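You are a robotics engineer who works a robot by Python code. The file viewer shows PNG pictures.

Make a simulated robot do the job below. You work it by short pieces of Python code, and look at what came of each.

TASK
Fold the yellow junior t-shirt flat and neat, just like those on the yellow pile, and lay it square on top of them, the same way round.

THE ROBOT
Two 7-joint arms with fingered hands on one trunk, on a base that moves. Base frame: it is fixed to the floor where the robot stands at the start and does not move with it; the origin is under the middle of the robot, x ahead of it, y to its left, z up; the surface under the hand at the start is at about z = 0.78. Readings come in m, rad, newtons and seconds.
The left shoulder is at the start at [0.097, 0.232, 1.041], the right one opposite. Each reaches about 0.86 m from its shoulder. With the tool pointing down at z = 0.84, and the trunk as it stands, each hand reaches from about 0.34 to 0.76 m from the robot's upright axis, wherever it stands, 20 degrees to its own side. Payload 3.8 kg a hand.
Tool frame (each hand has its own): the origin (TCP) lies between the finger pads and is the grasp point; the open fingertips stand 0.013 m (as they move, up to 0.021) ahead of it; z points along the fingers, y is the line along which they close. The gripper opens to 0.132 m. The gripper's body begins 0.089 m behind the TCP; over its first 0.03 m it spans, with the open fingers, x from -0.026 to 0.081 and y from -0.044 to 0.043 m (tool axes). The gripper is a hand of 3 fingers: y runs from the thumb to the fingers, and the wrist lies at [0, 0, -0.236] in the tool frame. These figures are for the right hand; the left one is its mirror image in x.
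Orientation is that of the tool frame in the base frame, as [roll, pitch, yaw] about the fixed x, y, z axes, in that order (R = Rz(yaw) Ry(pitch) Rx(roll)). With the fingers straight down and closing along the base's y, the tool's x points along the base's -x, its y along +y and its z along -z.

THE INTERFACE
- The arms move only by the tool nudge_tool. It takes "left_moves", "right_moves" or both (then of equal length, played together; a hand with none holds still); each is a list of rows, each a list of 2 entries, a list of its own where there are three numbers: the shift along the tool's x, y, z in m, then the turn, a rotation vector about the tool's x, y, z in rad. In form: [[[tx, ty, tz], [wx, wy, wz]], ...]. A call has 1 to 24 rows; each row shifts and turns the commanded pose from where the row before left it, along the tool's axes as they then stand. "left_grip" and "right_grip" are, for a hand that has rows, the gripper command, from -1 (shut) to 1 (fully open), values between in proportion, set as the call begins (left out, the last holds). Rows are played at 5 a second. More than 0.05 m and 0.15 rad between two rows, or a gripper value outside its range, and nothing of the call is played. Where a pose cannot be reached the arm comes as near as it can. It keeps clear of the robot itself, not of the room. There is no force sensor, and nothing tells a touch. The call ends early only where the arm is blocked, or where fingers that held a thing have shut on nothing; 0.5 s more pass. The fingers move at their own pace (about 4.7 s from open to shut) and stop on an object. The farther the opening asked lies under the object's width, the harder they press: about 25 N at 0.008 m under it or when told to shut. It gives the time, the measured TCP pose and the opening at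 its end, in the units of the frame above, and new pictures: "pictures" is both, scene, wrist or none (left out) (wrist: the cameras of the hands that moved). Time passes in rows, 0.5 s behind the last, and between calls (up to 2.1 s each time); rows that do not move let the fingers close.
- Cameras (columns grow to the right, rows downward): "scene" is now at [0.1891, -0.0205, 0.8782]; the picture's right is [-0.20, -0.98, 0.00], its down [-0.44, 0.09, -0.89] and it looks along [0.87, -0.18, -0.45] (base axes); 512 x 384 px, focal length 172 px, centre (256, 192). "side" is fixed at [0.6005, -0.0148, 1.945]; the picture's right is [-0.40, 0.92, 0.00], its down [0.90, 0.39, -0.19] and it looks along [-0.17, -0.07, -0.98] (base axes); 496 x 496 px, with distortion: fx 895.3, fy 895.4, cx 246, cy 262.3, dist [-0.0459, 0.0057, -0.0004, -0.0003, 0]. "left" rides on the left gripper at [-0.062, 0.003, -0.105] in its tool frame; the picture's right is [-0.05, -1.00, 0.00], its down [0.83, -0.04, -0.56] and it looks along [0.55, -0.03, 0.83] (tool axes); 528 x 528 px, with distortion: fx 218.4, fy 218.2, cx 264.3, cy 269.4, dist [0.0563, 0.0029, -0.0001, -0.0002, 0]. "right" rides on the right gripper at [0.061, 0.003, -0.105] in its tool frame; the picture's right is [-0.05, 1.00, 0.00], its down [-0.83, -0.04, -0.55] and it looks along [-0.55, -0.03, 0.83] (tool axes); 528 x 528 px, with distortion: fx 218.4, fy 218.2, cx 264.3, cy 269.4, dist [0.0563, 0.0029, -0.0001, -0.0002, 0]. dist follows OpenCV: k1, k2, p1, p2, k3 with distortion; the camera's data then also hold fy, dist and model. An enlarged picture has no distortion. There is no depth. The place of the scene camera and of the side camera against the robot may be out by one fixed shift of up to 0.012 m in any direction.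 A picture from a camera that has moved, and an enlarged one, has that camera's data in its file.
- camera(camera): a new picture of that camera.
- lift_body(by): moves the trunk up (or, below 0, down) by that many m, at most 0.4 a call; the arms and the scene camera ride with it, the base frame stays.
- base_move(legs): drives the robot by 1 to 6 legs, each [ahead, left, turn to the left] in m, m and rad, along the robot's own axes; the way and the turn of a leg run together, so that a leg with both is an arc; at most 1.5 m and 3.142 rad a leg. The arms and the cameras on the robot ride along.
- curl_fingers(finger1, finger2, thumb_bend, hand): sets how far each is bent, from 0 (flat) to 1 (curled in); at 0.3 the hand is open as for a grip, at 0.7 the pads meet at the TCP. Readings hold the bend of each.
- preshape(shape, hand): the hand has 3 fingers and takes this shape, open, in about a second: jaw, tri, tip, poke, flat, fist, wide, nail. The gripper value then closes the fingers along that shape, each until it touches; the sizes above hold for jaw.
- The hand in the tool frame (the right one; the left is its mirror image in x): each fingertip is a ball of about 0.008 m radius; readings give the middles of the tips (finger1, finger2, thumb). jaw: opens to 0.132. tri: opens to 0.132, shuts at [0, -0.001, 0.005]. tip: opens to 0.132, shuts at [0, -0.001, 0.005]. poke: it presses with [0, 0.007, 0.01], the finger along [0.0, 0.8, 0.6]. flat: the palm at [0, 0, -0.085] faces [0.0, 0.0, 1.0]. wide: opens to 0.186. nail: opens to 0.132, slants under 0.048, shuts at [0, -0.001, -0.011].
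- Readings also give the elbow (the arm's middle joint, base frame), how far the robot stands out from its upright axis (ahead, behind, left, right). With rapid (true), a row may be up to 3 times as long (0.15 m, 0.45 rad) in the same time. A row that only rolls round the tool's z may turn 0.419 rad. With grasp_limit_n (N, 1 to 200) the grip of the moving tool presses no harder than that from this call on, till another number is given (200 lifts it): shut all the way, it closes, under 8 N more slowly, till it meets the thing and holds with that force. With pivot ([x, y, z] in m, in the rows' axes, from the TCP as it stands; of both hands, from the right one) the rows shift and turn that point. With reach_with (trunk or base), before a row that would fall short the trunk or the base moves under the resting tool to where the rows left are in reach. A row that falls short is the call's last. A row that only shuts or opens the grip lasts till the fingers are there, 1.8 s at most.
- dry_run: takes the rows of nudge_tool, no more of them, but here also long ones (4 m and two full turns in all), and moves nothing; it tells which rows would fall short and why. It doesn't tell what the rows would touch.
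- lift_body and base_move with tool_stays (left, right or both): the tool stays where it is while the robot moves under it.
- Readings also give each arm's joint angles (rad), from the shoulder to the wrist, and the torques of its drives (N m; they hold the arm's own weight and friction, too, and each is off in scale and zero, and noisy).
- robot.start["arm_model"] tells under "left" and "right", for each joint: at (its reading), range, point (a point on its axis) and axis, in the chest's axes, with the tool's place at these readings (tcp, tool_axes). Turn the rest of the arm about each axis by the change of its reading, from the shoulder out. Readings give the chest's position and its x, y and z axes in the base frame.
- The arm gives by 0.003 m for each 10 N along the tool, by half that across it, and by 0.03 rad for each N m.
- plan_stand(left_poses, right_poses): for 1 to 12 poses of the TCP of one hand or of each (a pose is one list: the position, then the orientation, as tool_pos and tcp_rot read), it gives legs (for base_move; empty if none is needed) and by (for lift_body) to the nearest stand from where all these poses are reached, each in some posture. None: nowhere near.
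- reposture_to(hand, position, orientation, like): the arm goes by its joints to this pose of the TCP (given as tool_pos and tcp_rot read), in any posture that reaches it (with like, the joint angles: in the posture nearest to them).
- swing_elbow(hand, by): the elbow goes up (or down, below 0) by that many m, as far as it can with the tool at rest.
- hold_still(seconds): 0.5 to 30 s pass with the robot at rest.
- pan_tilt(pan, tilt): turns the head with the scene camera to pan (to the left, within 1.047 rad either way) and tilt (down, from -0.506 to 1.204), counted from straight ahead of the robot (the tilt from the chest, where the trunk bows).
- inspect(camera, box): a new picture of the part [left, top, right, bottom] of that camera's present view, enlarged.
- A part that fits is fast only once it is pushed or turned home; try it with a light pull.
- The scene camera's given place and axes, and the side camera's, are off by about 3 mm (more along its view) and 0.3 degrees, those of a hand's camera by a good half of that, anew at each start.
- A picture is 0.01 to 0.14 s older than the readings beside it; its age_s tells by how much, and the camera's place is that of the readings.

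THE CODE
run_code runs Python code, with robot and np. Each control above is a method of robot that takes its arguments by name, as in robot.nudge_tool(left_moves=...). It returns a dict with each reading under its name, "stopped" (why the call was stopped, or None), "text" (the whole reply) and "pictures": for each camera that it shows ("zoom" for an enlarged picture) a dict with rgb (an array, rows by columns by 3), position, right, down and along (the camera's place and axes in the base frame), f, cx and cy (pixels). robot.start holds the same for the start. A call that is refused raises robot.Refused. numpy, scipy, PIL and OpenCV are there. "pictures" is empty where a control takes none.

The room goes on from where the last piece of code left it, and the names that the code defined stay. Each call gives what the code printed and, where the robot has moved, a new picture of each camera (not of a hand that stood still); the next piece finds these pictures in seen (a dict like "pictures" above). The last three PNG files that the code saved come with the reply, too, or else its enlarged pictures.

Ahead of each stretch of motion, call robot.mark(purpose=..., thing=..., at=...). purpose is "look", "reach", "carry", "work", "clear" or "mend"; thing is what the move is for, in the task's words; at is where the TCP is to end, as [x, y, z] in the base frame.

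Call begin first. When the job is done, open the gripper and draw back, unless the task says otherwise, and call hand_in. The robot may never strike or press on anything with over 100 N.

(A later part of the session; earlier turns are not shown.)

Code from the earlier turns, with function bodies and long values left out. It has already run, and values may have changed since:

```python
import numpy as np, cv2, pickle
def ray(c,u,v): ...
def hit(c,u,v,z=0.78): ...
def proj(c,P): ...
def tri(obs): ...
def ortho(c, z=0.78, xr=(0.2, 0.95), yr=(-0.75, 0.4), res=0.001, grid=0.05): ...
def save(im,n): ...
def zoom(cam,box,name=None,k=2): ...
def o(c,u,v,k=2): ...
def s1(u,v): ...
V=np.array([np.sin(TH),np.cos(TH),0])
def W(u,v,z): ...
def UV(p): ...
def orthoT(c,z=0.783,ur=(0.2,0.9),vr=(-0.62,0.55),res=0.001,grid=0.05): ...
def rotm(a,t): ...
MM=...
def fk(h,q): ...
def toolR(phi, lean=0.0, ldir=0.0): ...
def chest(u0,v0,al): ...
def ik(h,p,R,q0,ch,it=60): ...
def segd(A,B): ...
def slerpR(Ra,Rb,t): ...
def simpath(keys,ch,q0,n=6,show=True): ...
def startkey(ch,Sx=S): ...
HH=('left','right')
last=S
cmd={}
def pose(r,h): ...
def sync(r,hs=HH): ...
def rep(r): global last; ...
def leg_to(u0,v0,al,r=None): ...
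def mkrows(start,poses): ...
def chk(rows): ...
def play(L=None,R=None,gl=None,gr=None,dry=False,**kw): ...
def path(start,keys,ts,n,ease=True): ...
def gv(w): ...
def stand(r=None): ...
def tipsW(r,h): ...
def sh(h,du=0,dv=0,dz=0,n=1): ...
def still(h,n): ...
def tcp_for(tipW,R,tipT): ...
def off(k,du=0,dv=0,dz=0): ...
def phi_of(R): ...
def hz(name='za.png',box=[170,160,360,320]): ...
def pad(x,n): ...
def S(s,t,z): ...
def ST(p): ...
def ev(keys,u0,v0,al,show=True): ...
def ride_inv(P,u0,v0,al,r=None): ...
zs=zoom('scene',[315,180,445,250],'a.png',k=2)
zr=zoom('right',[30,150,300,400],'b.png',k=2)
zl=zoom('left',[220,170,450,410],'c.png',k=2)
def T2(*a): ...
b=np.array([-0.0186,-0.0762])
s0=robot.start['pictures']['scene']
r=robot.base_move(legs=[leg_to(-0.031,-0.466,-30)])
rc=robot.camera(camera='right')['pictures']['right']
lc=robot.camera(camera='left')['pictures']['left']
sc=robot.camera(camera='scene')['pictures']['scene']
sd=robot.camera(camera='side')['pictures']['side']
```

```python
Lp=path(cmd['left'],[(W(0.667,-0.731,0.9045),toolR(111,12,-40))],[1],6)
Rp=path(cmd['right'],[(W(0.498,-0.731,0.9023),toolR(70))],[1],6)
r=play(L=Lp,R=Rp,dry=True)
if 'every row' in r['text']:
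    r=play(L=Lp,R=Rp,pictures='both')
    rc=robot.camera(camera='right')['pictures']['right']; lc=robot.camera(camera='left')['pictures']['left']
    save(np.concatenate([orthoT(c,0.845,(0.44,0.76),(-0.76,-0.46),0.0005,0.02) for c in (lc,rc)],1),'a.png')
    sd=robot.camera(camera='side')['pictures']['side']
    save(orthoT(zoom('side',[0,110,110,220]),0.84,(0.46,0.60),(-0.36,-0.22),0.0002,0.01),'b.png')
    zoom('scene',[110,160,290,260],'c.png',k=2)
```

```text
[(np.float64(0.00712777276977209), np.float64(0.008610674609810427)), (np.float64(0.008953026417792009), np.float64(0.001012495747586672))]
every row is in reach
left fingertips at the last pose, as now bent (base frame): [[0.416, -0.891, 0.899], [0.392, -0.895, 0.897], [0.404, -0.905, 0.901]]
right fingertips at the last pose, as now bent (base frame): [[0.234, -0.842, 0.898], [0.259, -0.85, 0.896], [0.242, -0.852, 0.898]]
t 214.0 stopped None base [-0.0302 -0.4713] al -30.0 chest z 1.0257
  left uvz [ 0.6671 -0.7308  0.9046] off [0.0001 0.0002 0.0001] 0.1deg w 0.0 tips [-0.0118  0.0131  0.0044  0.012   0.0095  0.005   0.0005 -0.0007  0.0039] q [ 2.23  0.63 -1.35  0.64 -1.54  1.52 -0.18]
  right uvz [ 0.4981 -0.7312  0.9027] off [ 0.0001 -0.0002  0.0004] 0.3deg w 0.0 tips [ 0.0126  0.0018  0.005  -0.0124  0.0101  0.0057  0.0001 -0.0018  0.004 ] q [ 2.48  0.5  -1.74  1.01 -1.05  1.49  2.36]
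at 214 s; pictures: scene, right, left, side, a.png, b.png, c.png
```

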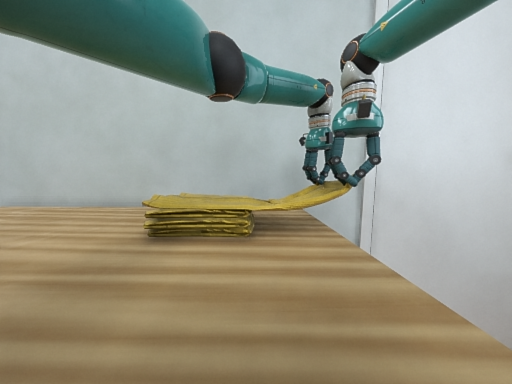

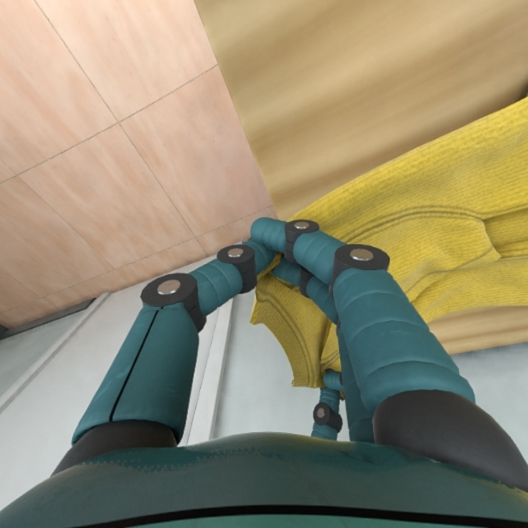

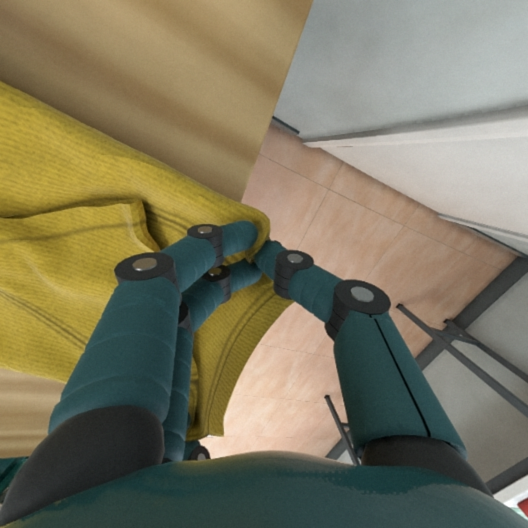

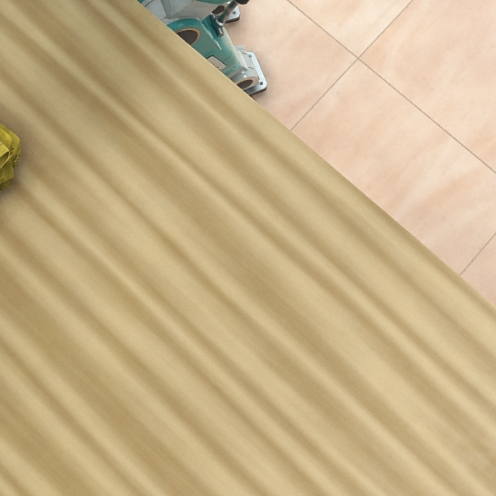

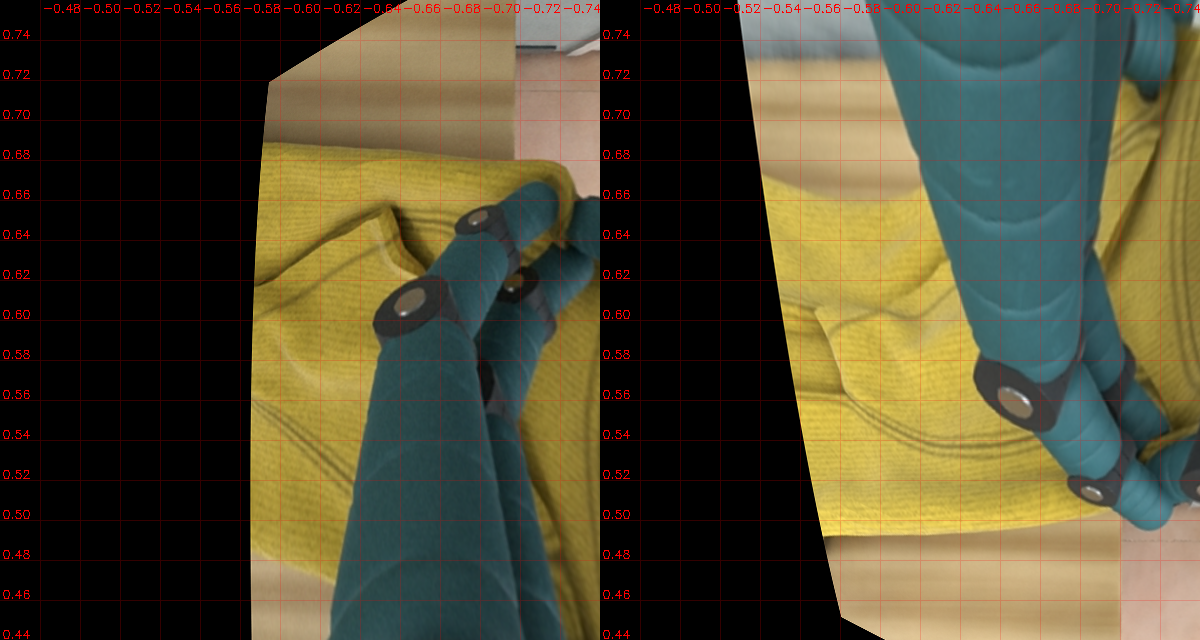

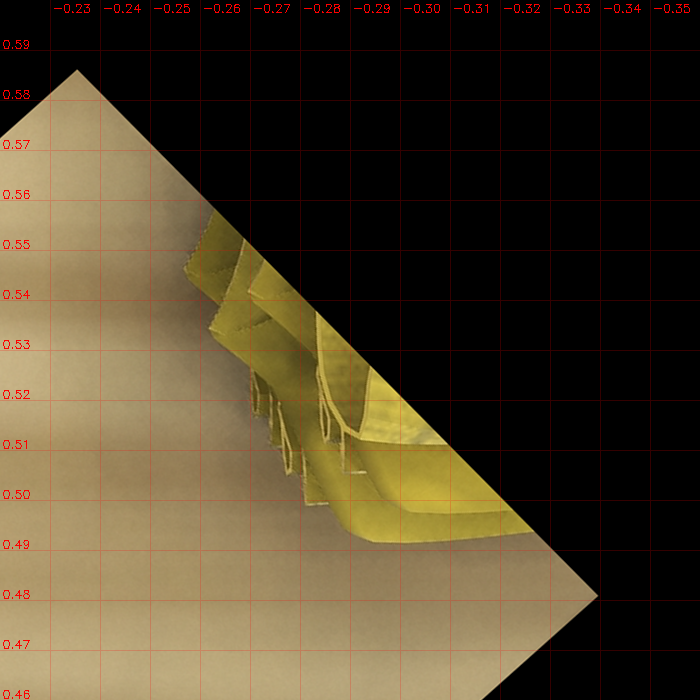

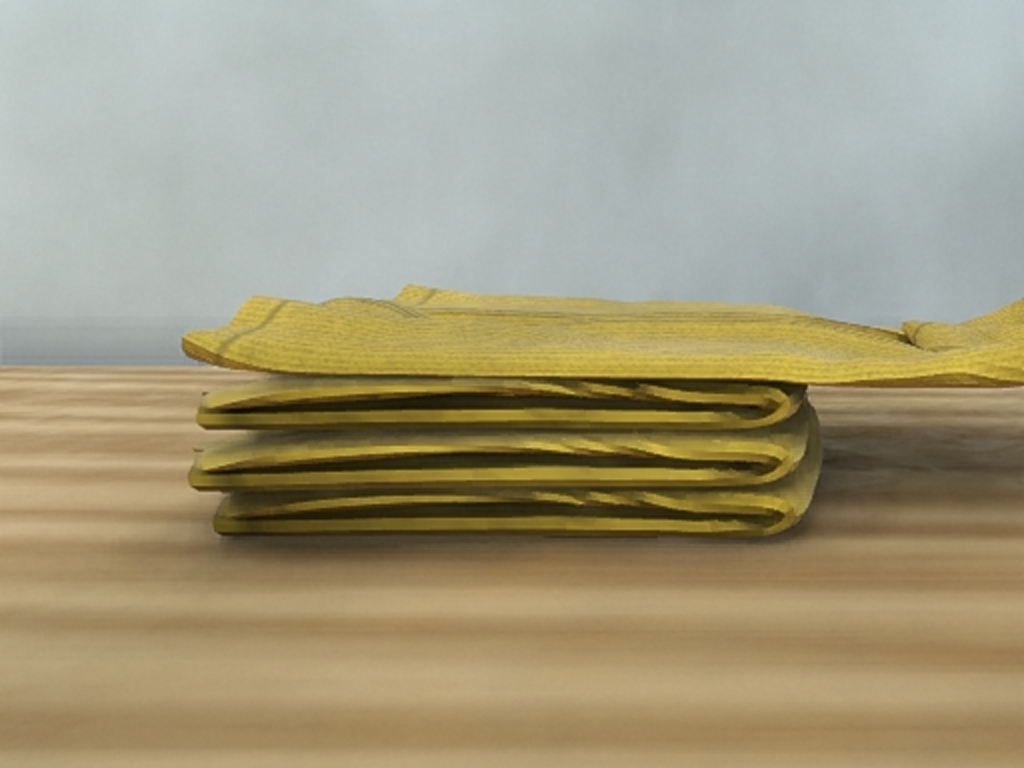

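```python
qn={h:np.array(last[h+'_joint angles']) for h in HH}
K1L=[(W(0.668,-0.705,0.955),toolR(104,13,-25)),(W(0.669,-0.64,1.005),toolR(92,15,-12))]
K1R=[(W(0.499,-0.700,0.951),toolR(76,7,0)),(W(0.500,-0.636,0.998),toolR(88,15,5))]
Lp=path(cmd['left'],K1L,[1,2.2],9); Rp=path(cmd['right'],K1R,[1,2.2],9)
r=play(L=Lp,R=Rp,dry=True)
ev([(K1L[-1],K1R[-1])],-0.03,-0.471,-30)
fin=[((W(0.669,-0.42,1.005),toolR(92,15,-12)),(W(0.5,-0.416,0.998),toolR(88,15,5))),((W(0.669,-0.36,0.93),toolR(78,16,-60)),(W(0.5,-0.365,0.927),toolR(102,17,-45))),((W(0.669,-0.321,0.875),toolR(66,22,-85)),(W(0.5,-0.33,0.873),toolR(114,24,-68)))]
ev(fin,-0.03,-0.251,-30);ev(fin,-0.03,-0.231,-30)
print(MM['right']['rg'])
```

```text
[(np.float64(0.019763570830069837), np.float64(0.056715721657778204)), (np.float64(0.019342872980797052), np.float64(0.06308266373563592))]
every row is in reach
left fingertips at the last pose, as now bent (base frame): [[0.45, -0.809, 1.002], [0.427, -0.805, 0.997], [0.435, -0.819, 1.001]]
right fingertips at the last pose, as now bent (base frame): [[0.265, -0.756, 0.991], [0.291, -0.755, 0.996], [0.275, -0.762, 0.994]]
stand -0.03 -0.471 -30
0 err 0.000 d 0.15 L [ 2.38  0.92 -1.43  1.01 -1.51  1.66 -0.42] R [ 2.61  0.52 -1.55  1.23 -1.19  1.4   2.35] elb [ 0.47 -0.38  1.15] [ 0.2  -0.82  1.2 ]
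stand -0.03 -0.251 -30
0 err 0.000 d 0.15 L [ 2.38  0.92 -1.43  1.01 -1.51  1.66 -0.42] R [ 2.61  0.52 -1.55  1.23 -1.19  1.4   2.35] elb [ 0.47 -0.16  1.15] [ 0.2 -0.6  1.2]
1 err 0.000 d 0.16 L [ 2.18  1.24 -1.38  1.34 -1.38  1.42 -0.66] R [ 2.56  0.23 -1.56  1.12 -1.38  1.52  2.24] elb [ 0.48 -0.05  1.11] [ 0.24 -0.52  1.16]
2 err 0.000 d 0.16 L [ 1.98  1.38 -1.32  1.4  -1.23  1.25 -1.02] R [ 2.53 -0.05 -1.63  0.86 -1.44  1.62  2.01] elb [0.48 0.   1.08] [ 0.25 -0.45  1.12]
stand -0.03 -0.231 -30
0 err 0.000 d 0.15 L [ 2.39  0.85 -1.44  0.91 -1.52  1.66 -0.44] R [ 2.6   0.56 -1.56  1.25 -1.19  1.4   2.32] elb [ 0.46 -0.16  1.15] [ 0.2  -0.59  1.2 ]
1 err 0.000 d 0.16 L [ 2.19  1.18 -1.39  1.29 -1.38  1.42 -0.65] R [ 2.55  0.29 -1.56  1.16 -1.39  1.51  2.23] elb [ 0.48 -0.05  1.11] [ 0.23 -0.52  1.16]
2 err 0.000 d 0.16 L [ 1.99  1.33 -1.32  1.37 -1.25  1.26 -0.99] R [ 2.52  0.02 -1.64  0.94 -1.45  1.61  2.02] elb [0.48 0.01 1.08] [ 0.25 -0.45  1.12]
[[-1.1519  2.9671]
 [-0.4014  2.5656]
 [-2.5656  2.5656]
 [ 0.0349  2.5133]
 [-2.8623  2.8623]
 [-2.0071  2.0071]
 [-3.002   3.002 ]]
at 214 s; pictures: scene, side
```

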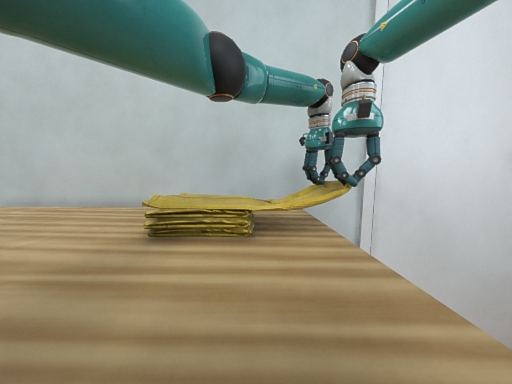

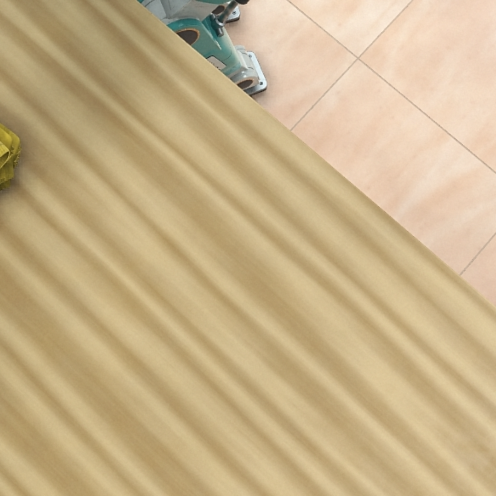

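```python
robot.mark(purpose='work',thing='fold the collar half of the yellow junior t-shirt back over the hem half',at=list(map(float,W(0.5,-0.33,0.873))))
K1R=[(W(0.499,-0.700,0.951),toolR(76,5,0)),(W(0.500,-0.636,0.998),toolR(88,10,5))]
Lp=path(cmd['left'],K1L,[1,2.2],9); Rp=path(cmd['right'],K1R,[1,2.2],9)
r=play(L=Lp,R=Rp)
zA=zoom('scene',[110,60,390,270],'a.png',k=2)
if r['stopped'] is None:
    r=robot.base_move(legs=[leg_to(-0.030,-0.265,-30)]); sync(r); rep(r)
    zoom('scene',[210,90,450,270],'b.png',k=2)
    sd=robot.camera(camera='side')['pictures']['side']
    save(orthoT(zoom('side',[0,110,110,220]),0.84,(0.46,0.60),(-0.36,-0.22),0.0002,0.01),'c.png')
```

```text
t 216.3 stopped None base [-0.0302 -0.4713] al -30.0 chest z 1.0256
  left uvz [ 0.6687 -0.6398  1.0049] off [-0.0003  0.0002 -0.0001] 0.2deg w 0.0 tips [-0.0118  0.0131  0.0044  0.012   0.0095  0.005   0.0005 -0.0007  0.0039] q [ 2.36  0.92 -1.36  1.   -1.57  1.69 -0.42]
  right uvz [ 0.5001 -0.6346  0.9986] off [0.0001 0.0014 0.0006] 0.2deg w 0.0 tips [ 0.0126  0.0018  0.005  -0.0124  0.0101  0.0057  0.0001 -0.0018  0.004 ] q [ 2.65  0.44 -1.62  1.08 -1.08  1.47  2.25]
t 219.0 stopped None base [-0.033  -0.2602] al -29.9 chest z 1.0255
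  left uvz [ 0.6697 -0.4322  1.0046] off [0. 0. 0.] 0.0deg w 0.0 tips [-0.0118  0.0131  0.0044  0.012   0.0095  0.005   0.0005 -0.0007  0.0039] q [ 2.36  0.92 -1.36  1.   -1.57  1.69 -0.42]
  right uvz [ 0.5004 -0.4278  0.998 ] off [0. 0. 0.] 0.0deg w 0.0 tips [ 0.0126  0.0018  0.005  -0.0124  0.0101  0.0057  0.0001 -0.0018  0.004 ] q [ 2.65  0.45 -1.62  1.09 -1.08  1.47  2.25]
at 219 s; pictures: scene, right, left, side, a.png, b.png, c.png
```

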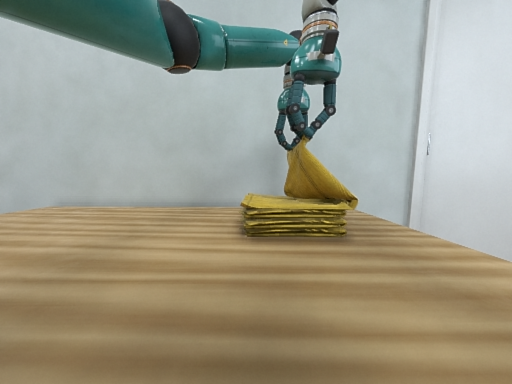

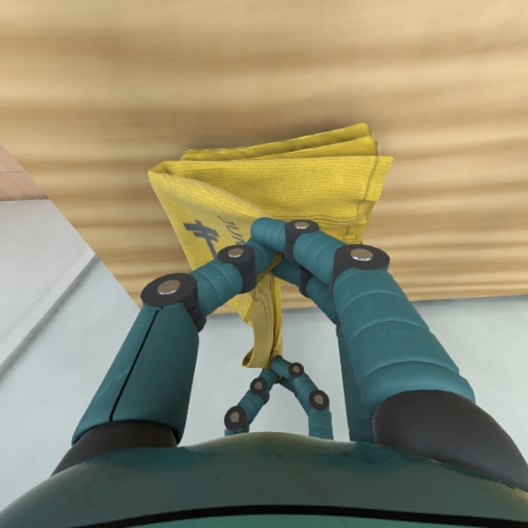

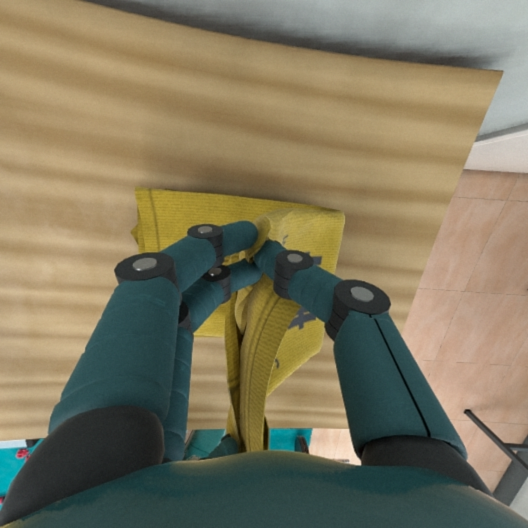

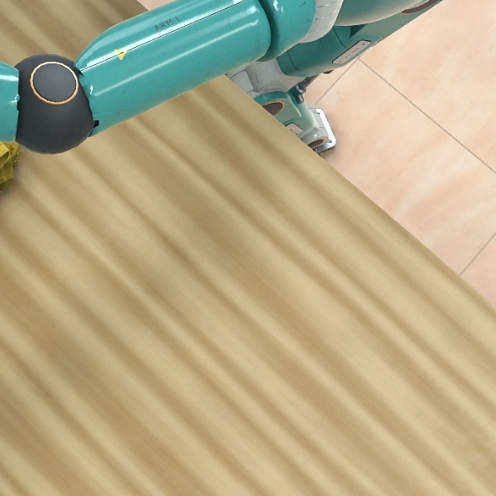

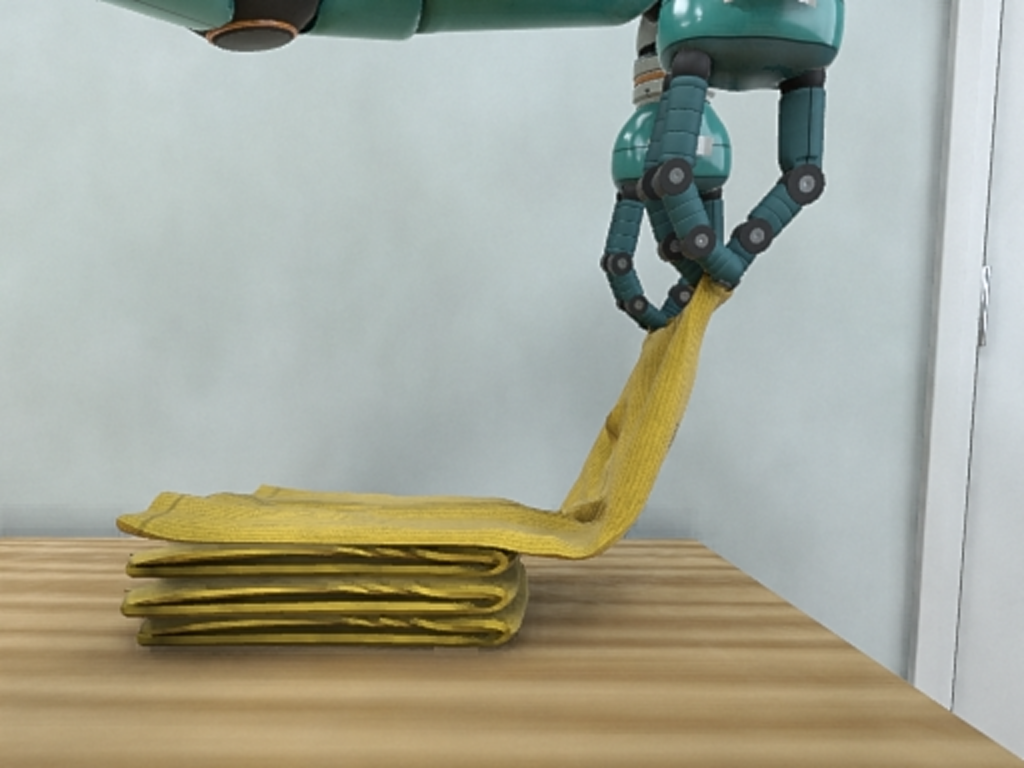

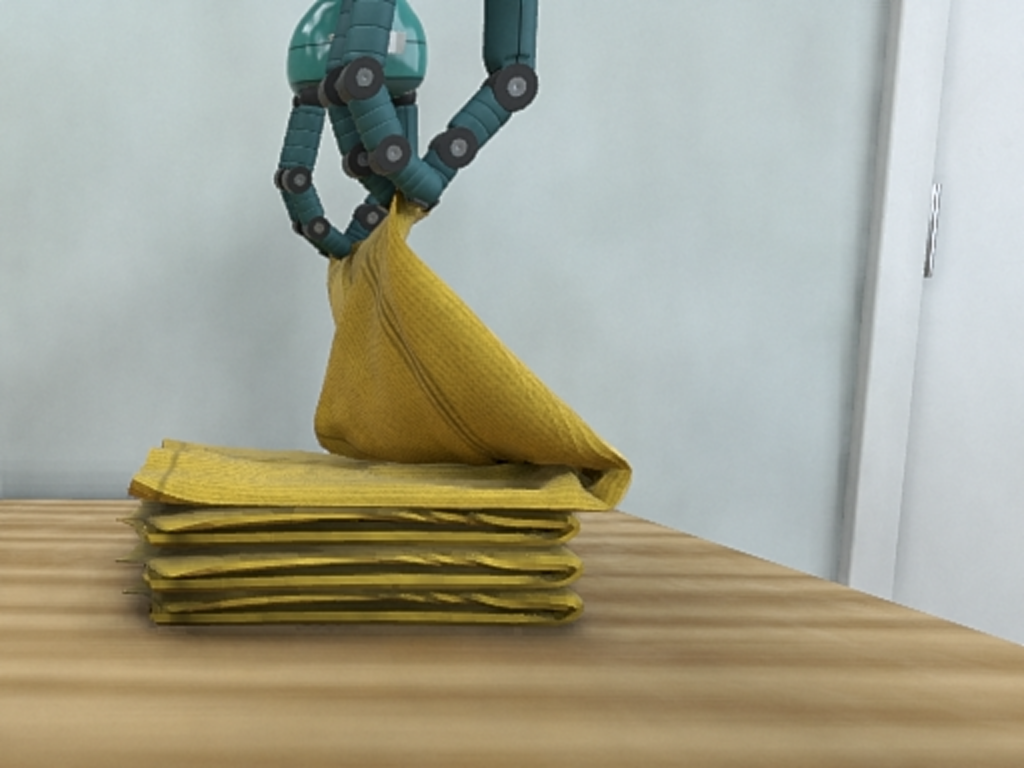

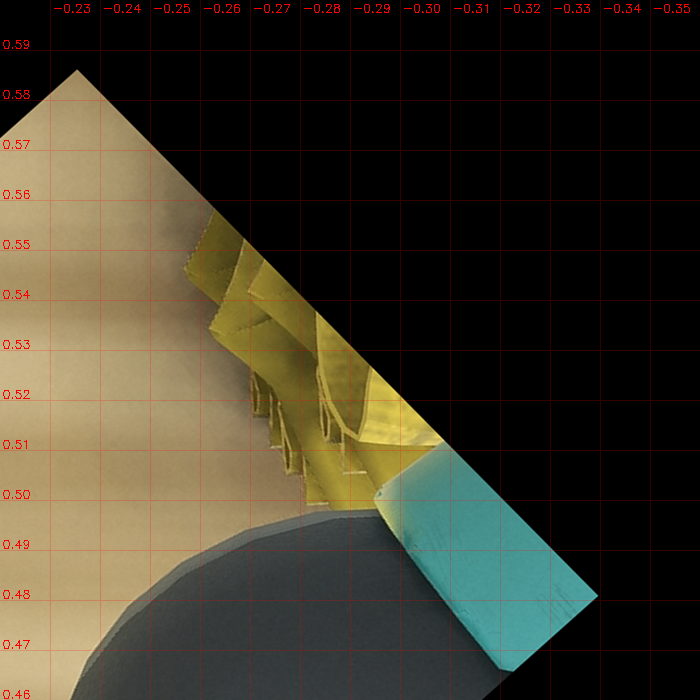

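```python
zs=zoom('scene',[270,140,370,215],'a.png',k=2)
zr=zoom('right',[140,130,400,390],'b.png',k=2)
zl=zoom('left',[120,170,370,420],'c.png',k=2)
print(UV(zs['position']),UV(zr['position']),UV(zl['position']))
```

```text
[ 0.1499 -0.3077  0.9142] [ 0.421  -0.4221  1.0916] [ 0.7022 -0.4189  1.1216]
at 219 s; pictures: a.png, b.png, c.png
```

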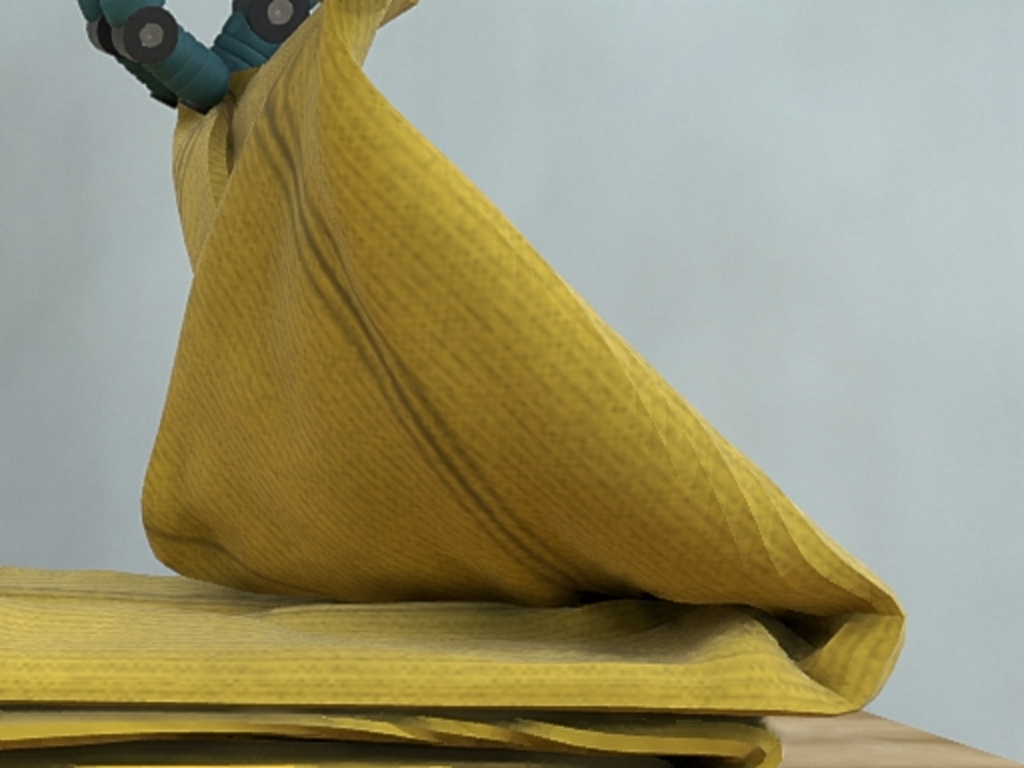

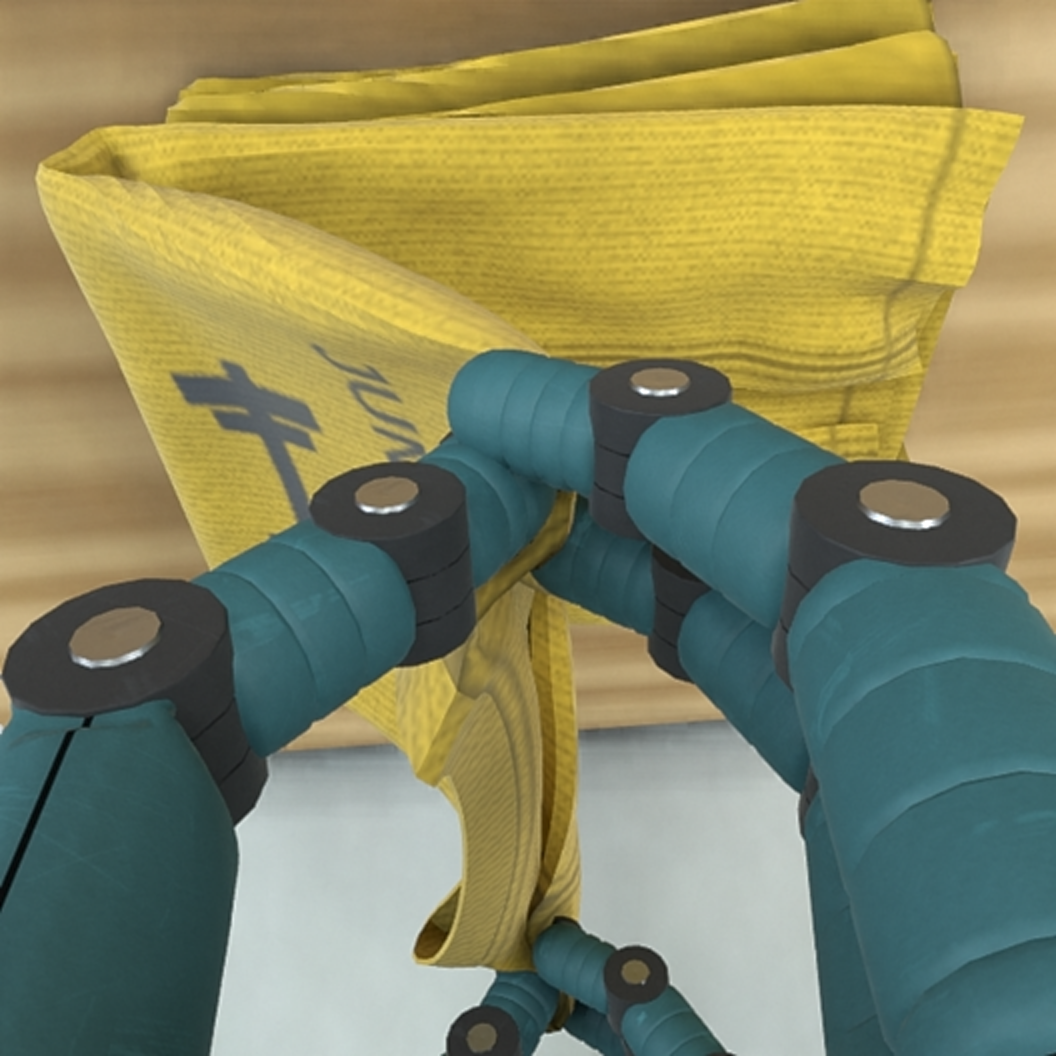

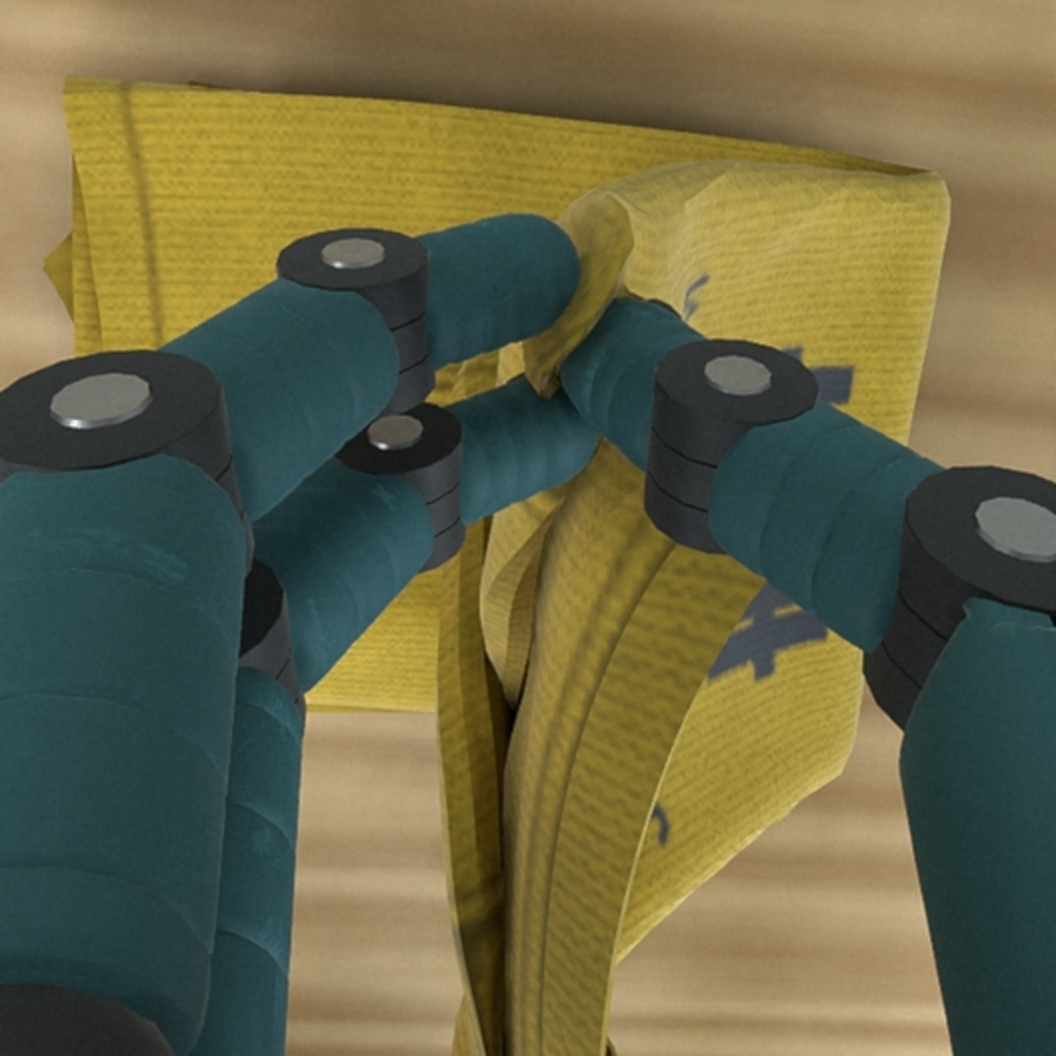

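```python
for v_ in (-0.39,-0.40,-0.41,-0.42):
    for (x,y) in ((160,560),(143,500)):
        d=ray(zs,x/2,y/2); p=np.array(zs['position']); t=(v_-p@V)/(d@V); print(v_,(x,y),np.round(UV(p+t*d),3), np.round(proj(zl,p+t*d-0.012*V)[0]*2))
lc=robot.camera(camera='left')['pictures']['left']; rc=robot.camera(camera='right')['pictures']['right']
save(np.concatenate([orthoT(c,0.848,(0.44,0.76),(-0.60,-0.24),0.0005,0.02) for c in (zl,zr)],1),'a.png')
zoom('left',[200,230,270,330],'b.png',k=2)
```

```text
-0.39 (160, 560) [ 0.567 -0.39   0.866] [449. 564.]
-0.39 (143, 500) [ 0.59  -0.39   0.879] [448. 511.]
-0.4 (160, 560) [ 0.617 -0.4    0.86 ] [491. 400.]
-0.4 (143, 500) [ 0.643 -0.4    0.874] [493. 324.]
-0.41 (160, 560) [ 0.668 -0.41   0.854] [536. 223.]
-0.41 (143, 500) [ 0.697 -0.41   0.87 ] [543. 117.]
-0.42 (160, 560) [ 0.719 -0.42   0.848] [585.  33.]
-0.42 (143, 500) [ 0.75  -0.42   0.866] [ 599. -112.]
at 219 s; pictures: a.png, b.png
```

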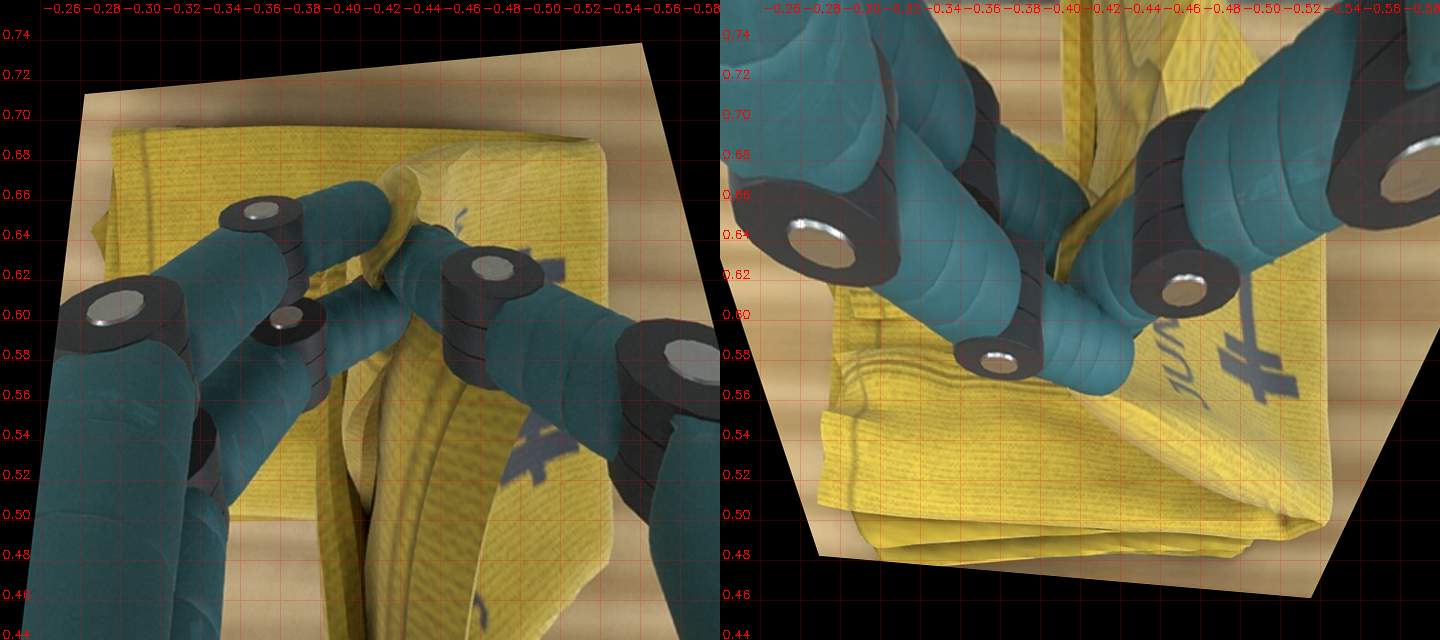

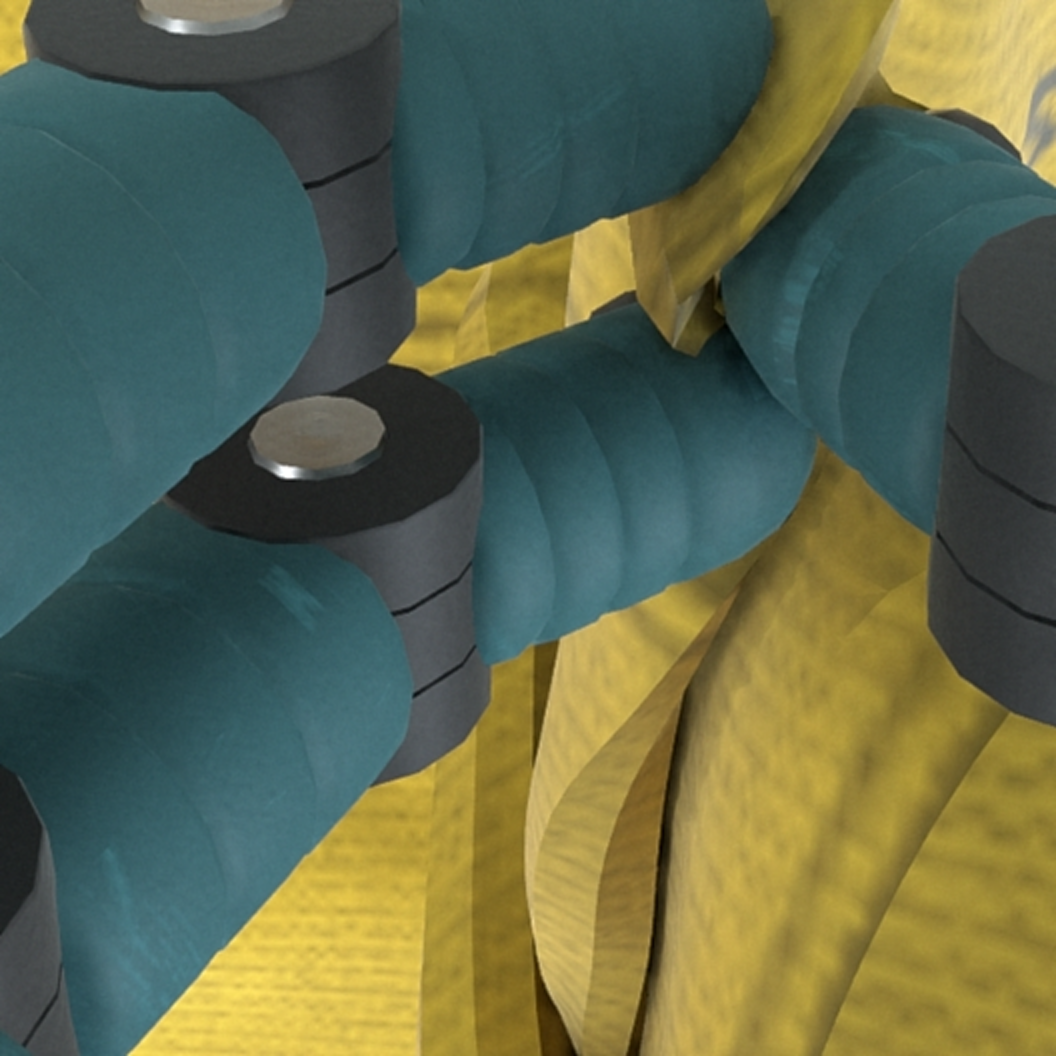

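```python
KL=[(W(0.670,-0.398,0.991),toolR(87,14,-25)),(W(0.670,-0.361,0.959),toolR(80,14,-50)),(W(0.670,-0.335,0.917),toolR(72,18,-75))]
KR=[(W(0.501,-0.399,0.985),toolR(93,11,-15)),(W(0.501,-0.366,0.954),toolR(100,14,-45)),(W(0.501,-0.342,0.913),toolR(108,19,-66))]
Lp=path(cmd['left'],KL,[1,2,3],12); Rp=path(cmd['right'],KR,[1,2,3],12)
r=play(L=Lp,R=Rp,dry=True)
if 'every row' in r['text']:
    r=play(L=Lp,R=Rp,pictures='both')
    zs=zoom('scene',[225,150,365,255],'a.png',k=2)
    rc=robot.camera(camera='right')['pictures']['right']; lc=robot.camera(camera='left')['pictures']['left']
    save(np.concatenate([orthoT(c,0.855,(0.44,0.76),(-0.60,-0.24),0.0005,0.02) for c in (lc,rc)],1),'b.png')
    hz('c.png',[60,60,460,460])
```

```text
[(np.float64(0.016565254196950856), np.float64(0.05179050658529777)), (np.float64(0.015478442758726276), np.float64(0.058124313162602956))]
every row is in reach
left fingertips at the last pose, as now bent (base frame): [[0.548, -0.526, 0.911], [0.527, -0.515, 0.908], [0.53, -0.53, 0.914]]
right fingertips at the last pose, as now bent (base frame): [[0.356, -0.482, 0.909], [0.381, -0.474, 0.905], [0.368, -0.485, 0.91]]
t 222.2 stopped None base [-0.033  -0.2598] al -29.9 chest z 1.0259
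  left uvz [ 0.6699 -0.3343  0.9171] off [-0.0001  0.0007  0.0001] 0.1deg w 0.0 tips [-0.0118  0.0131  0.0044  0.012   0.0095  0.005   0.0005 -0.0007  0.0039] q [ 2.03  1.34 -1.21  1.38 -1.35  1.43 -0.83]
  right uvz [ 0.5009 -0.3411  0.9131] off [-0.0001  0.0009  0.0001] 0.3deg w 0.0 tips [ 0.0126  0.0018  0.005  -0.0124  0.0101  0.0057  0.0001 -0.0018  0.004 ] q [ 2.65  0.   -1.72  0.83 -1.21  1.57  2.03]
at 222 s; pictures: scene, right, left, side, a.png, b.png, c.png
```

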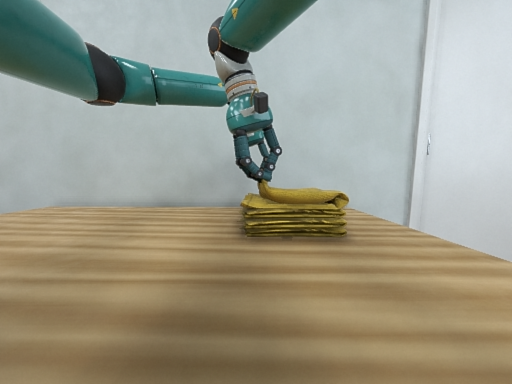

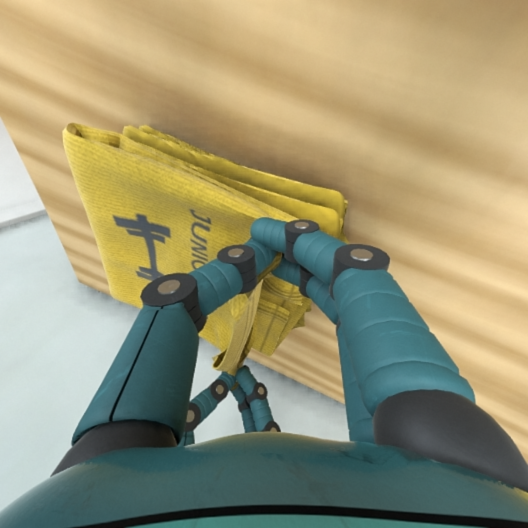

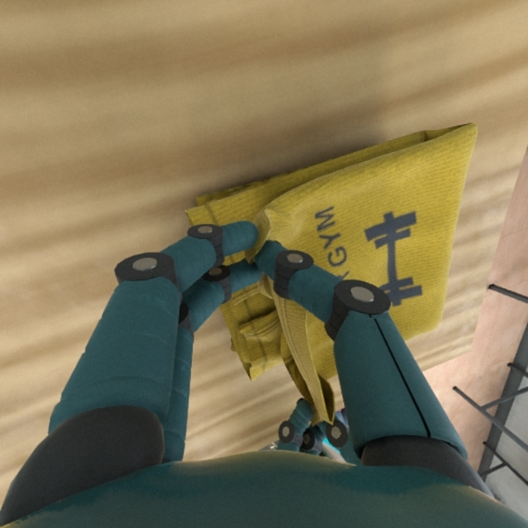

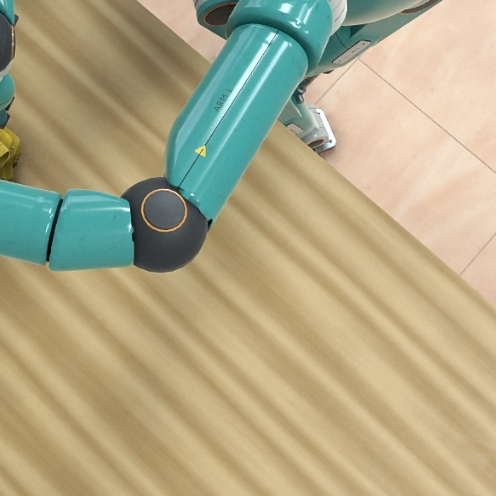

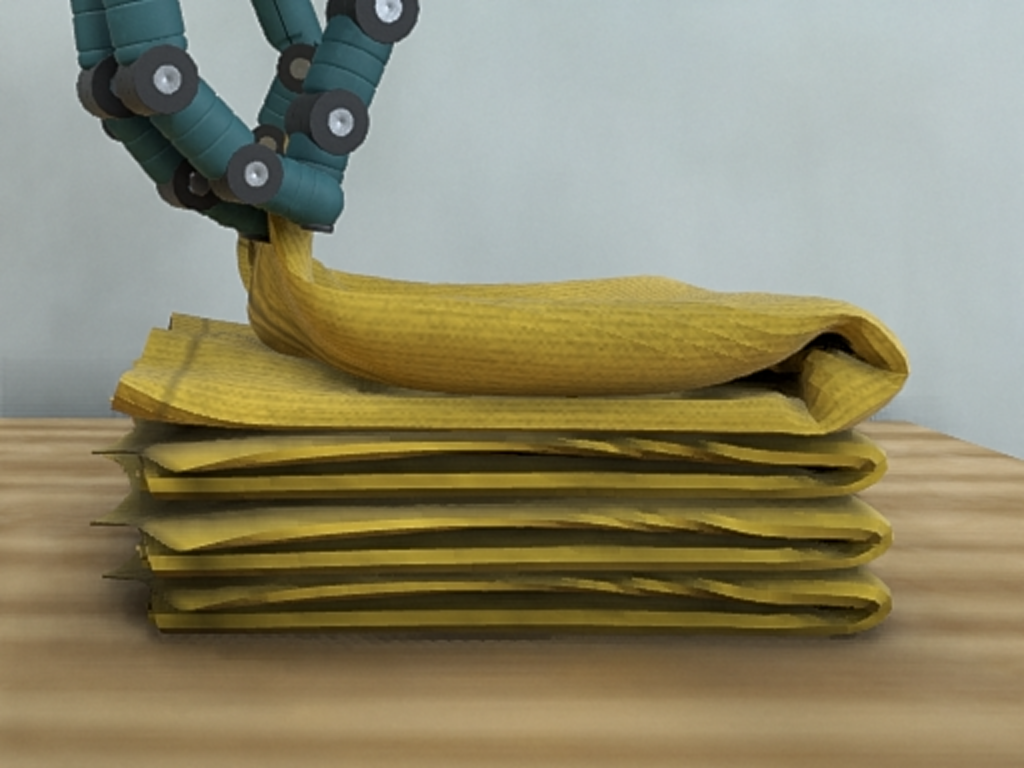

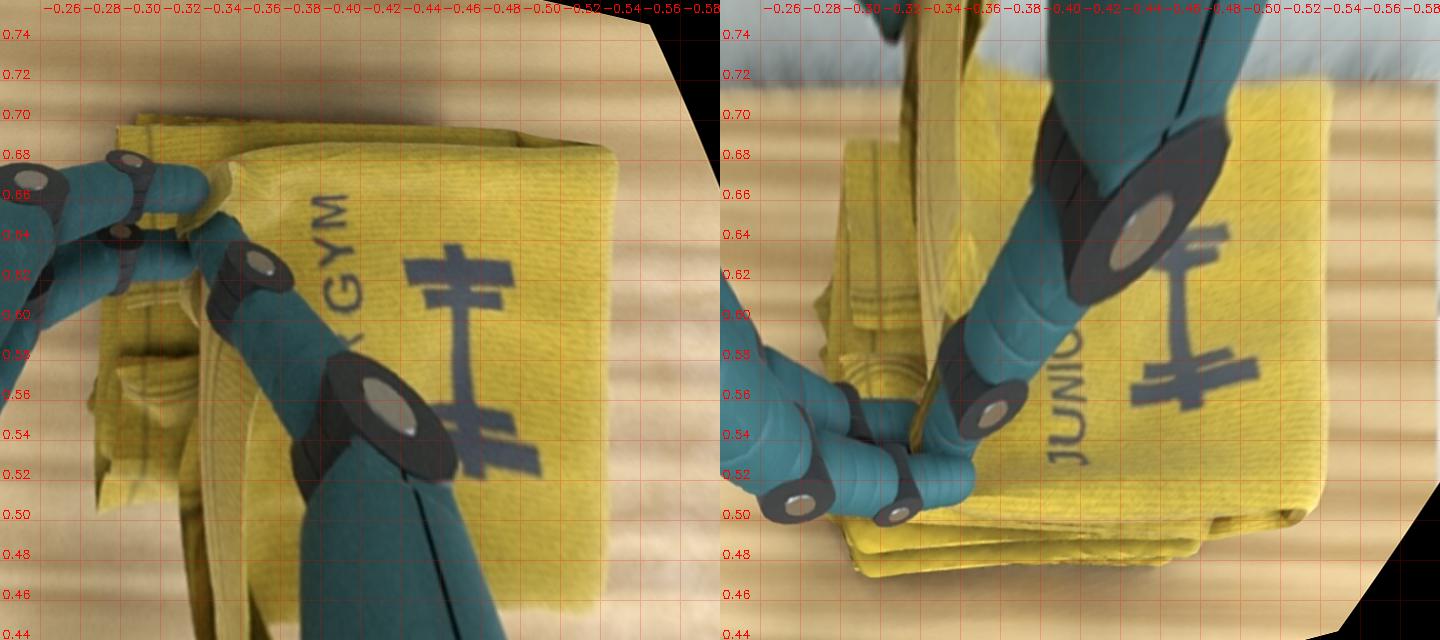

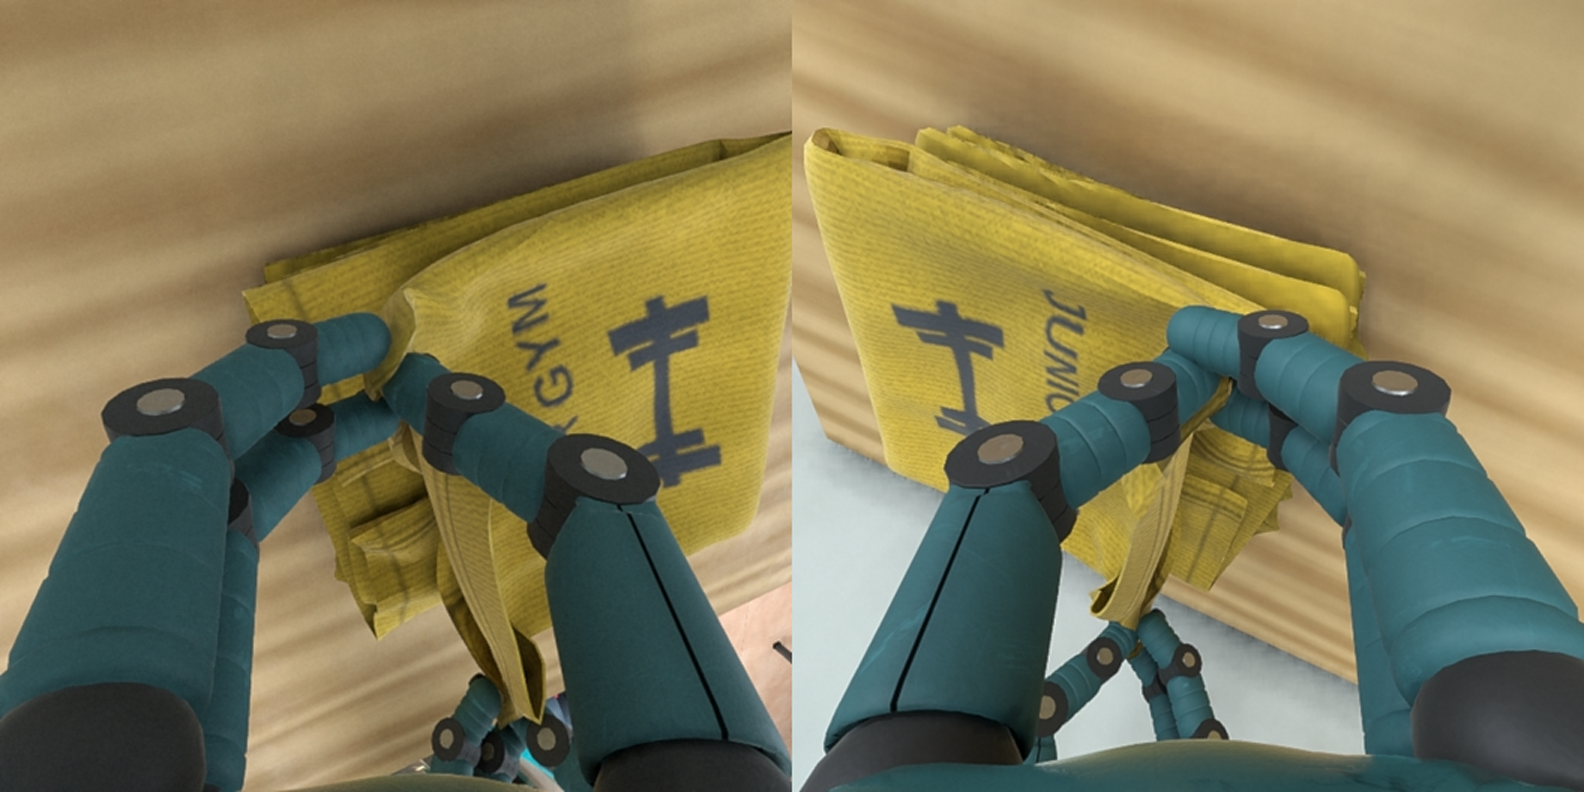

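```python
KL=[(W(0.669,-0.314,0.903),toolR(68,28,-98)),(W(0.668,-0.302,0.884),toolR(66,38,-108))]
KR=[(W(0.499,-0.321,0.900),toolR(112,29,-64)),(W(0.498,-0.309,0.882),toolR(114,39,-63))]
Lp=path(cmd['left'],KL,[1,2],8); Rp=path(cmd['right'],KR,[1,2],8)
r=play(L=Lp,R=Rp,dry=True)
if 'every row' in r['text']:
    r=play(L=Lp,R=Rp,pictures='both')
    zs=zoom('scene',[215,150,365,255],'a.png',k=2)
    rc=robot.camera(camera='right')['pictures']['right']; lc=robot.camera(camera='left')['pictures']['left']
    save(np.concatenate([orthoT(c,0.868,(0.44,0.76),(-0.60,-0.24),0.0005,0.02) for c in (lc,rc)],1),'b.png')
    hz('c.png',[60,60,460,460])
```

```text
[(np.float64(0.007373297692738701), np.float64(0.07438109220215017)), (np.float64(0.007174525457953475), np.float64(0.05928479625926559))]
every row is in reach
left fingertips at the last pose, as now bent (base frame): [[0.554, -0.499, 0.873], [0.534, -0.484, 0.873], [0.538, -0.498, 0.882]]
right fingertips at the last pose, as now bent (base frame): [[0.364, -0.452, 0.878], [0.388, -0.444, 0.872], [0.376, -0.453, 0.88]]
t 224.7 stopped None base [-0.033  -0.2598] al -29.9 chest z 1.0259
  left uvz [ 0.6684 -0.3005  0.8846] off [0.0004 0.0015 0.0006] 0.3deg w 0.0 tips [-0.0118  0.0131  0.0044  0.012   0.0095  0.005   0.0005 -0.0007  0.0039] q [ 1.75  1.41 -1.07  1.19 -0.92  1.38 -1.3 ]
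  right uvz [ 0.4981 -0.309   0.8816] off [ 0.0001 -0.     -0.0004] 0.2deg w 0.0 tips [ 0.0126  0.0018  0.005  -0.0124  0.0101  0.0057  0.0001 -0.0018  0.004 ] q [ 2.7  -0.25 -1.86  0.77 -1.36  1.6   2.09]
at 226 s; pictures: scene, right, left, side, a.png, b.png, c.png
```

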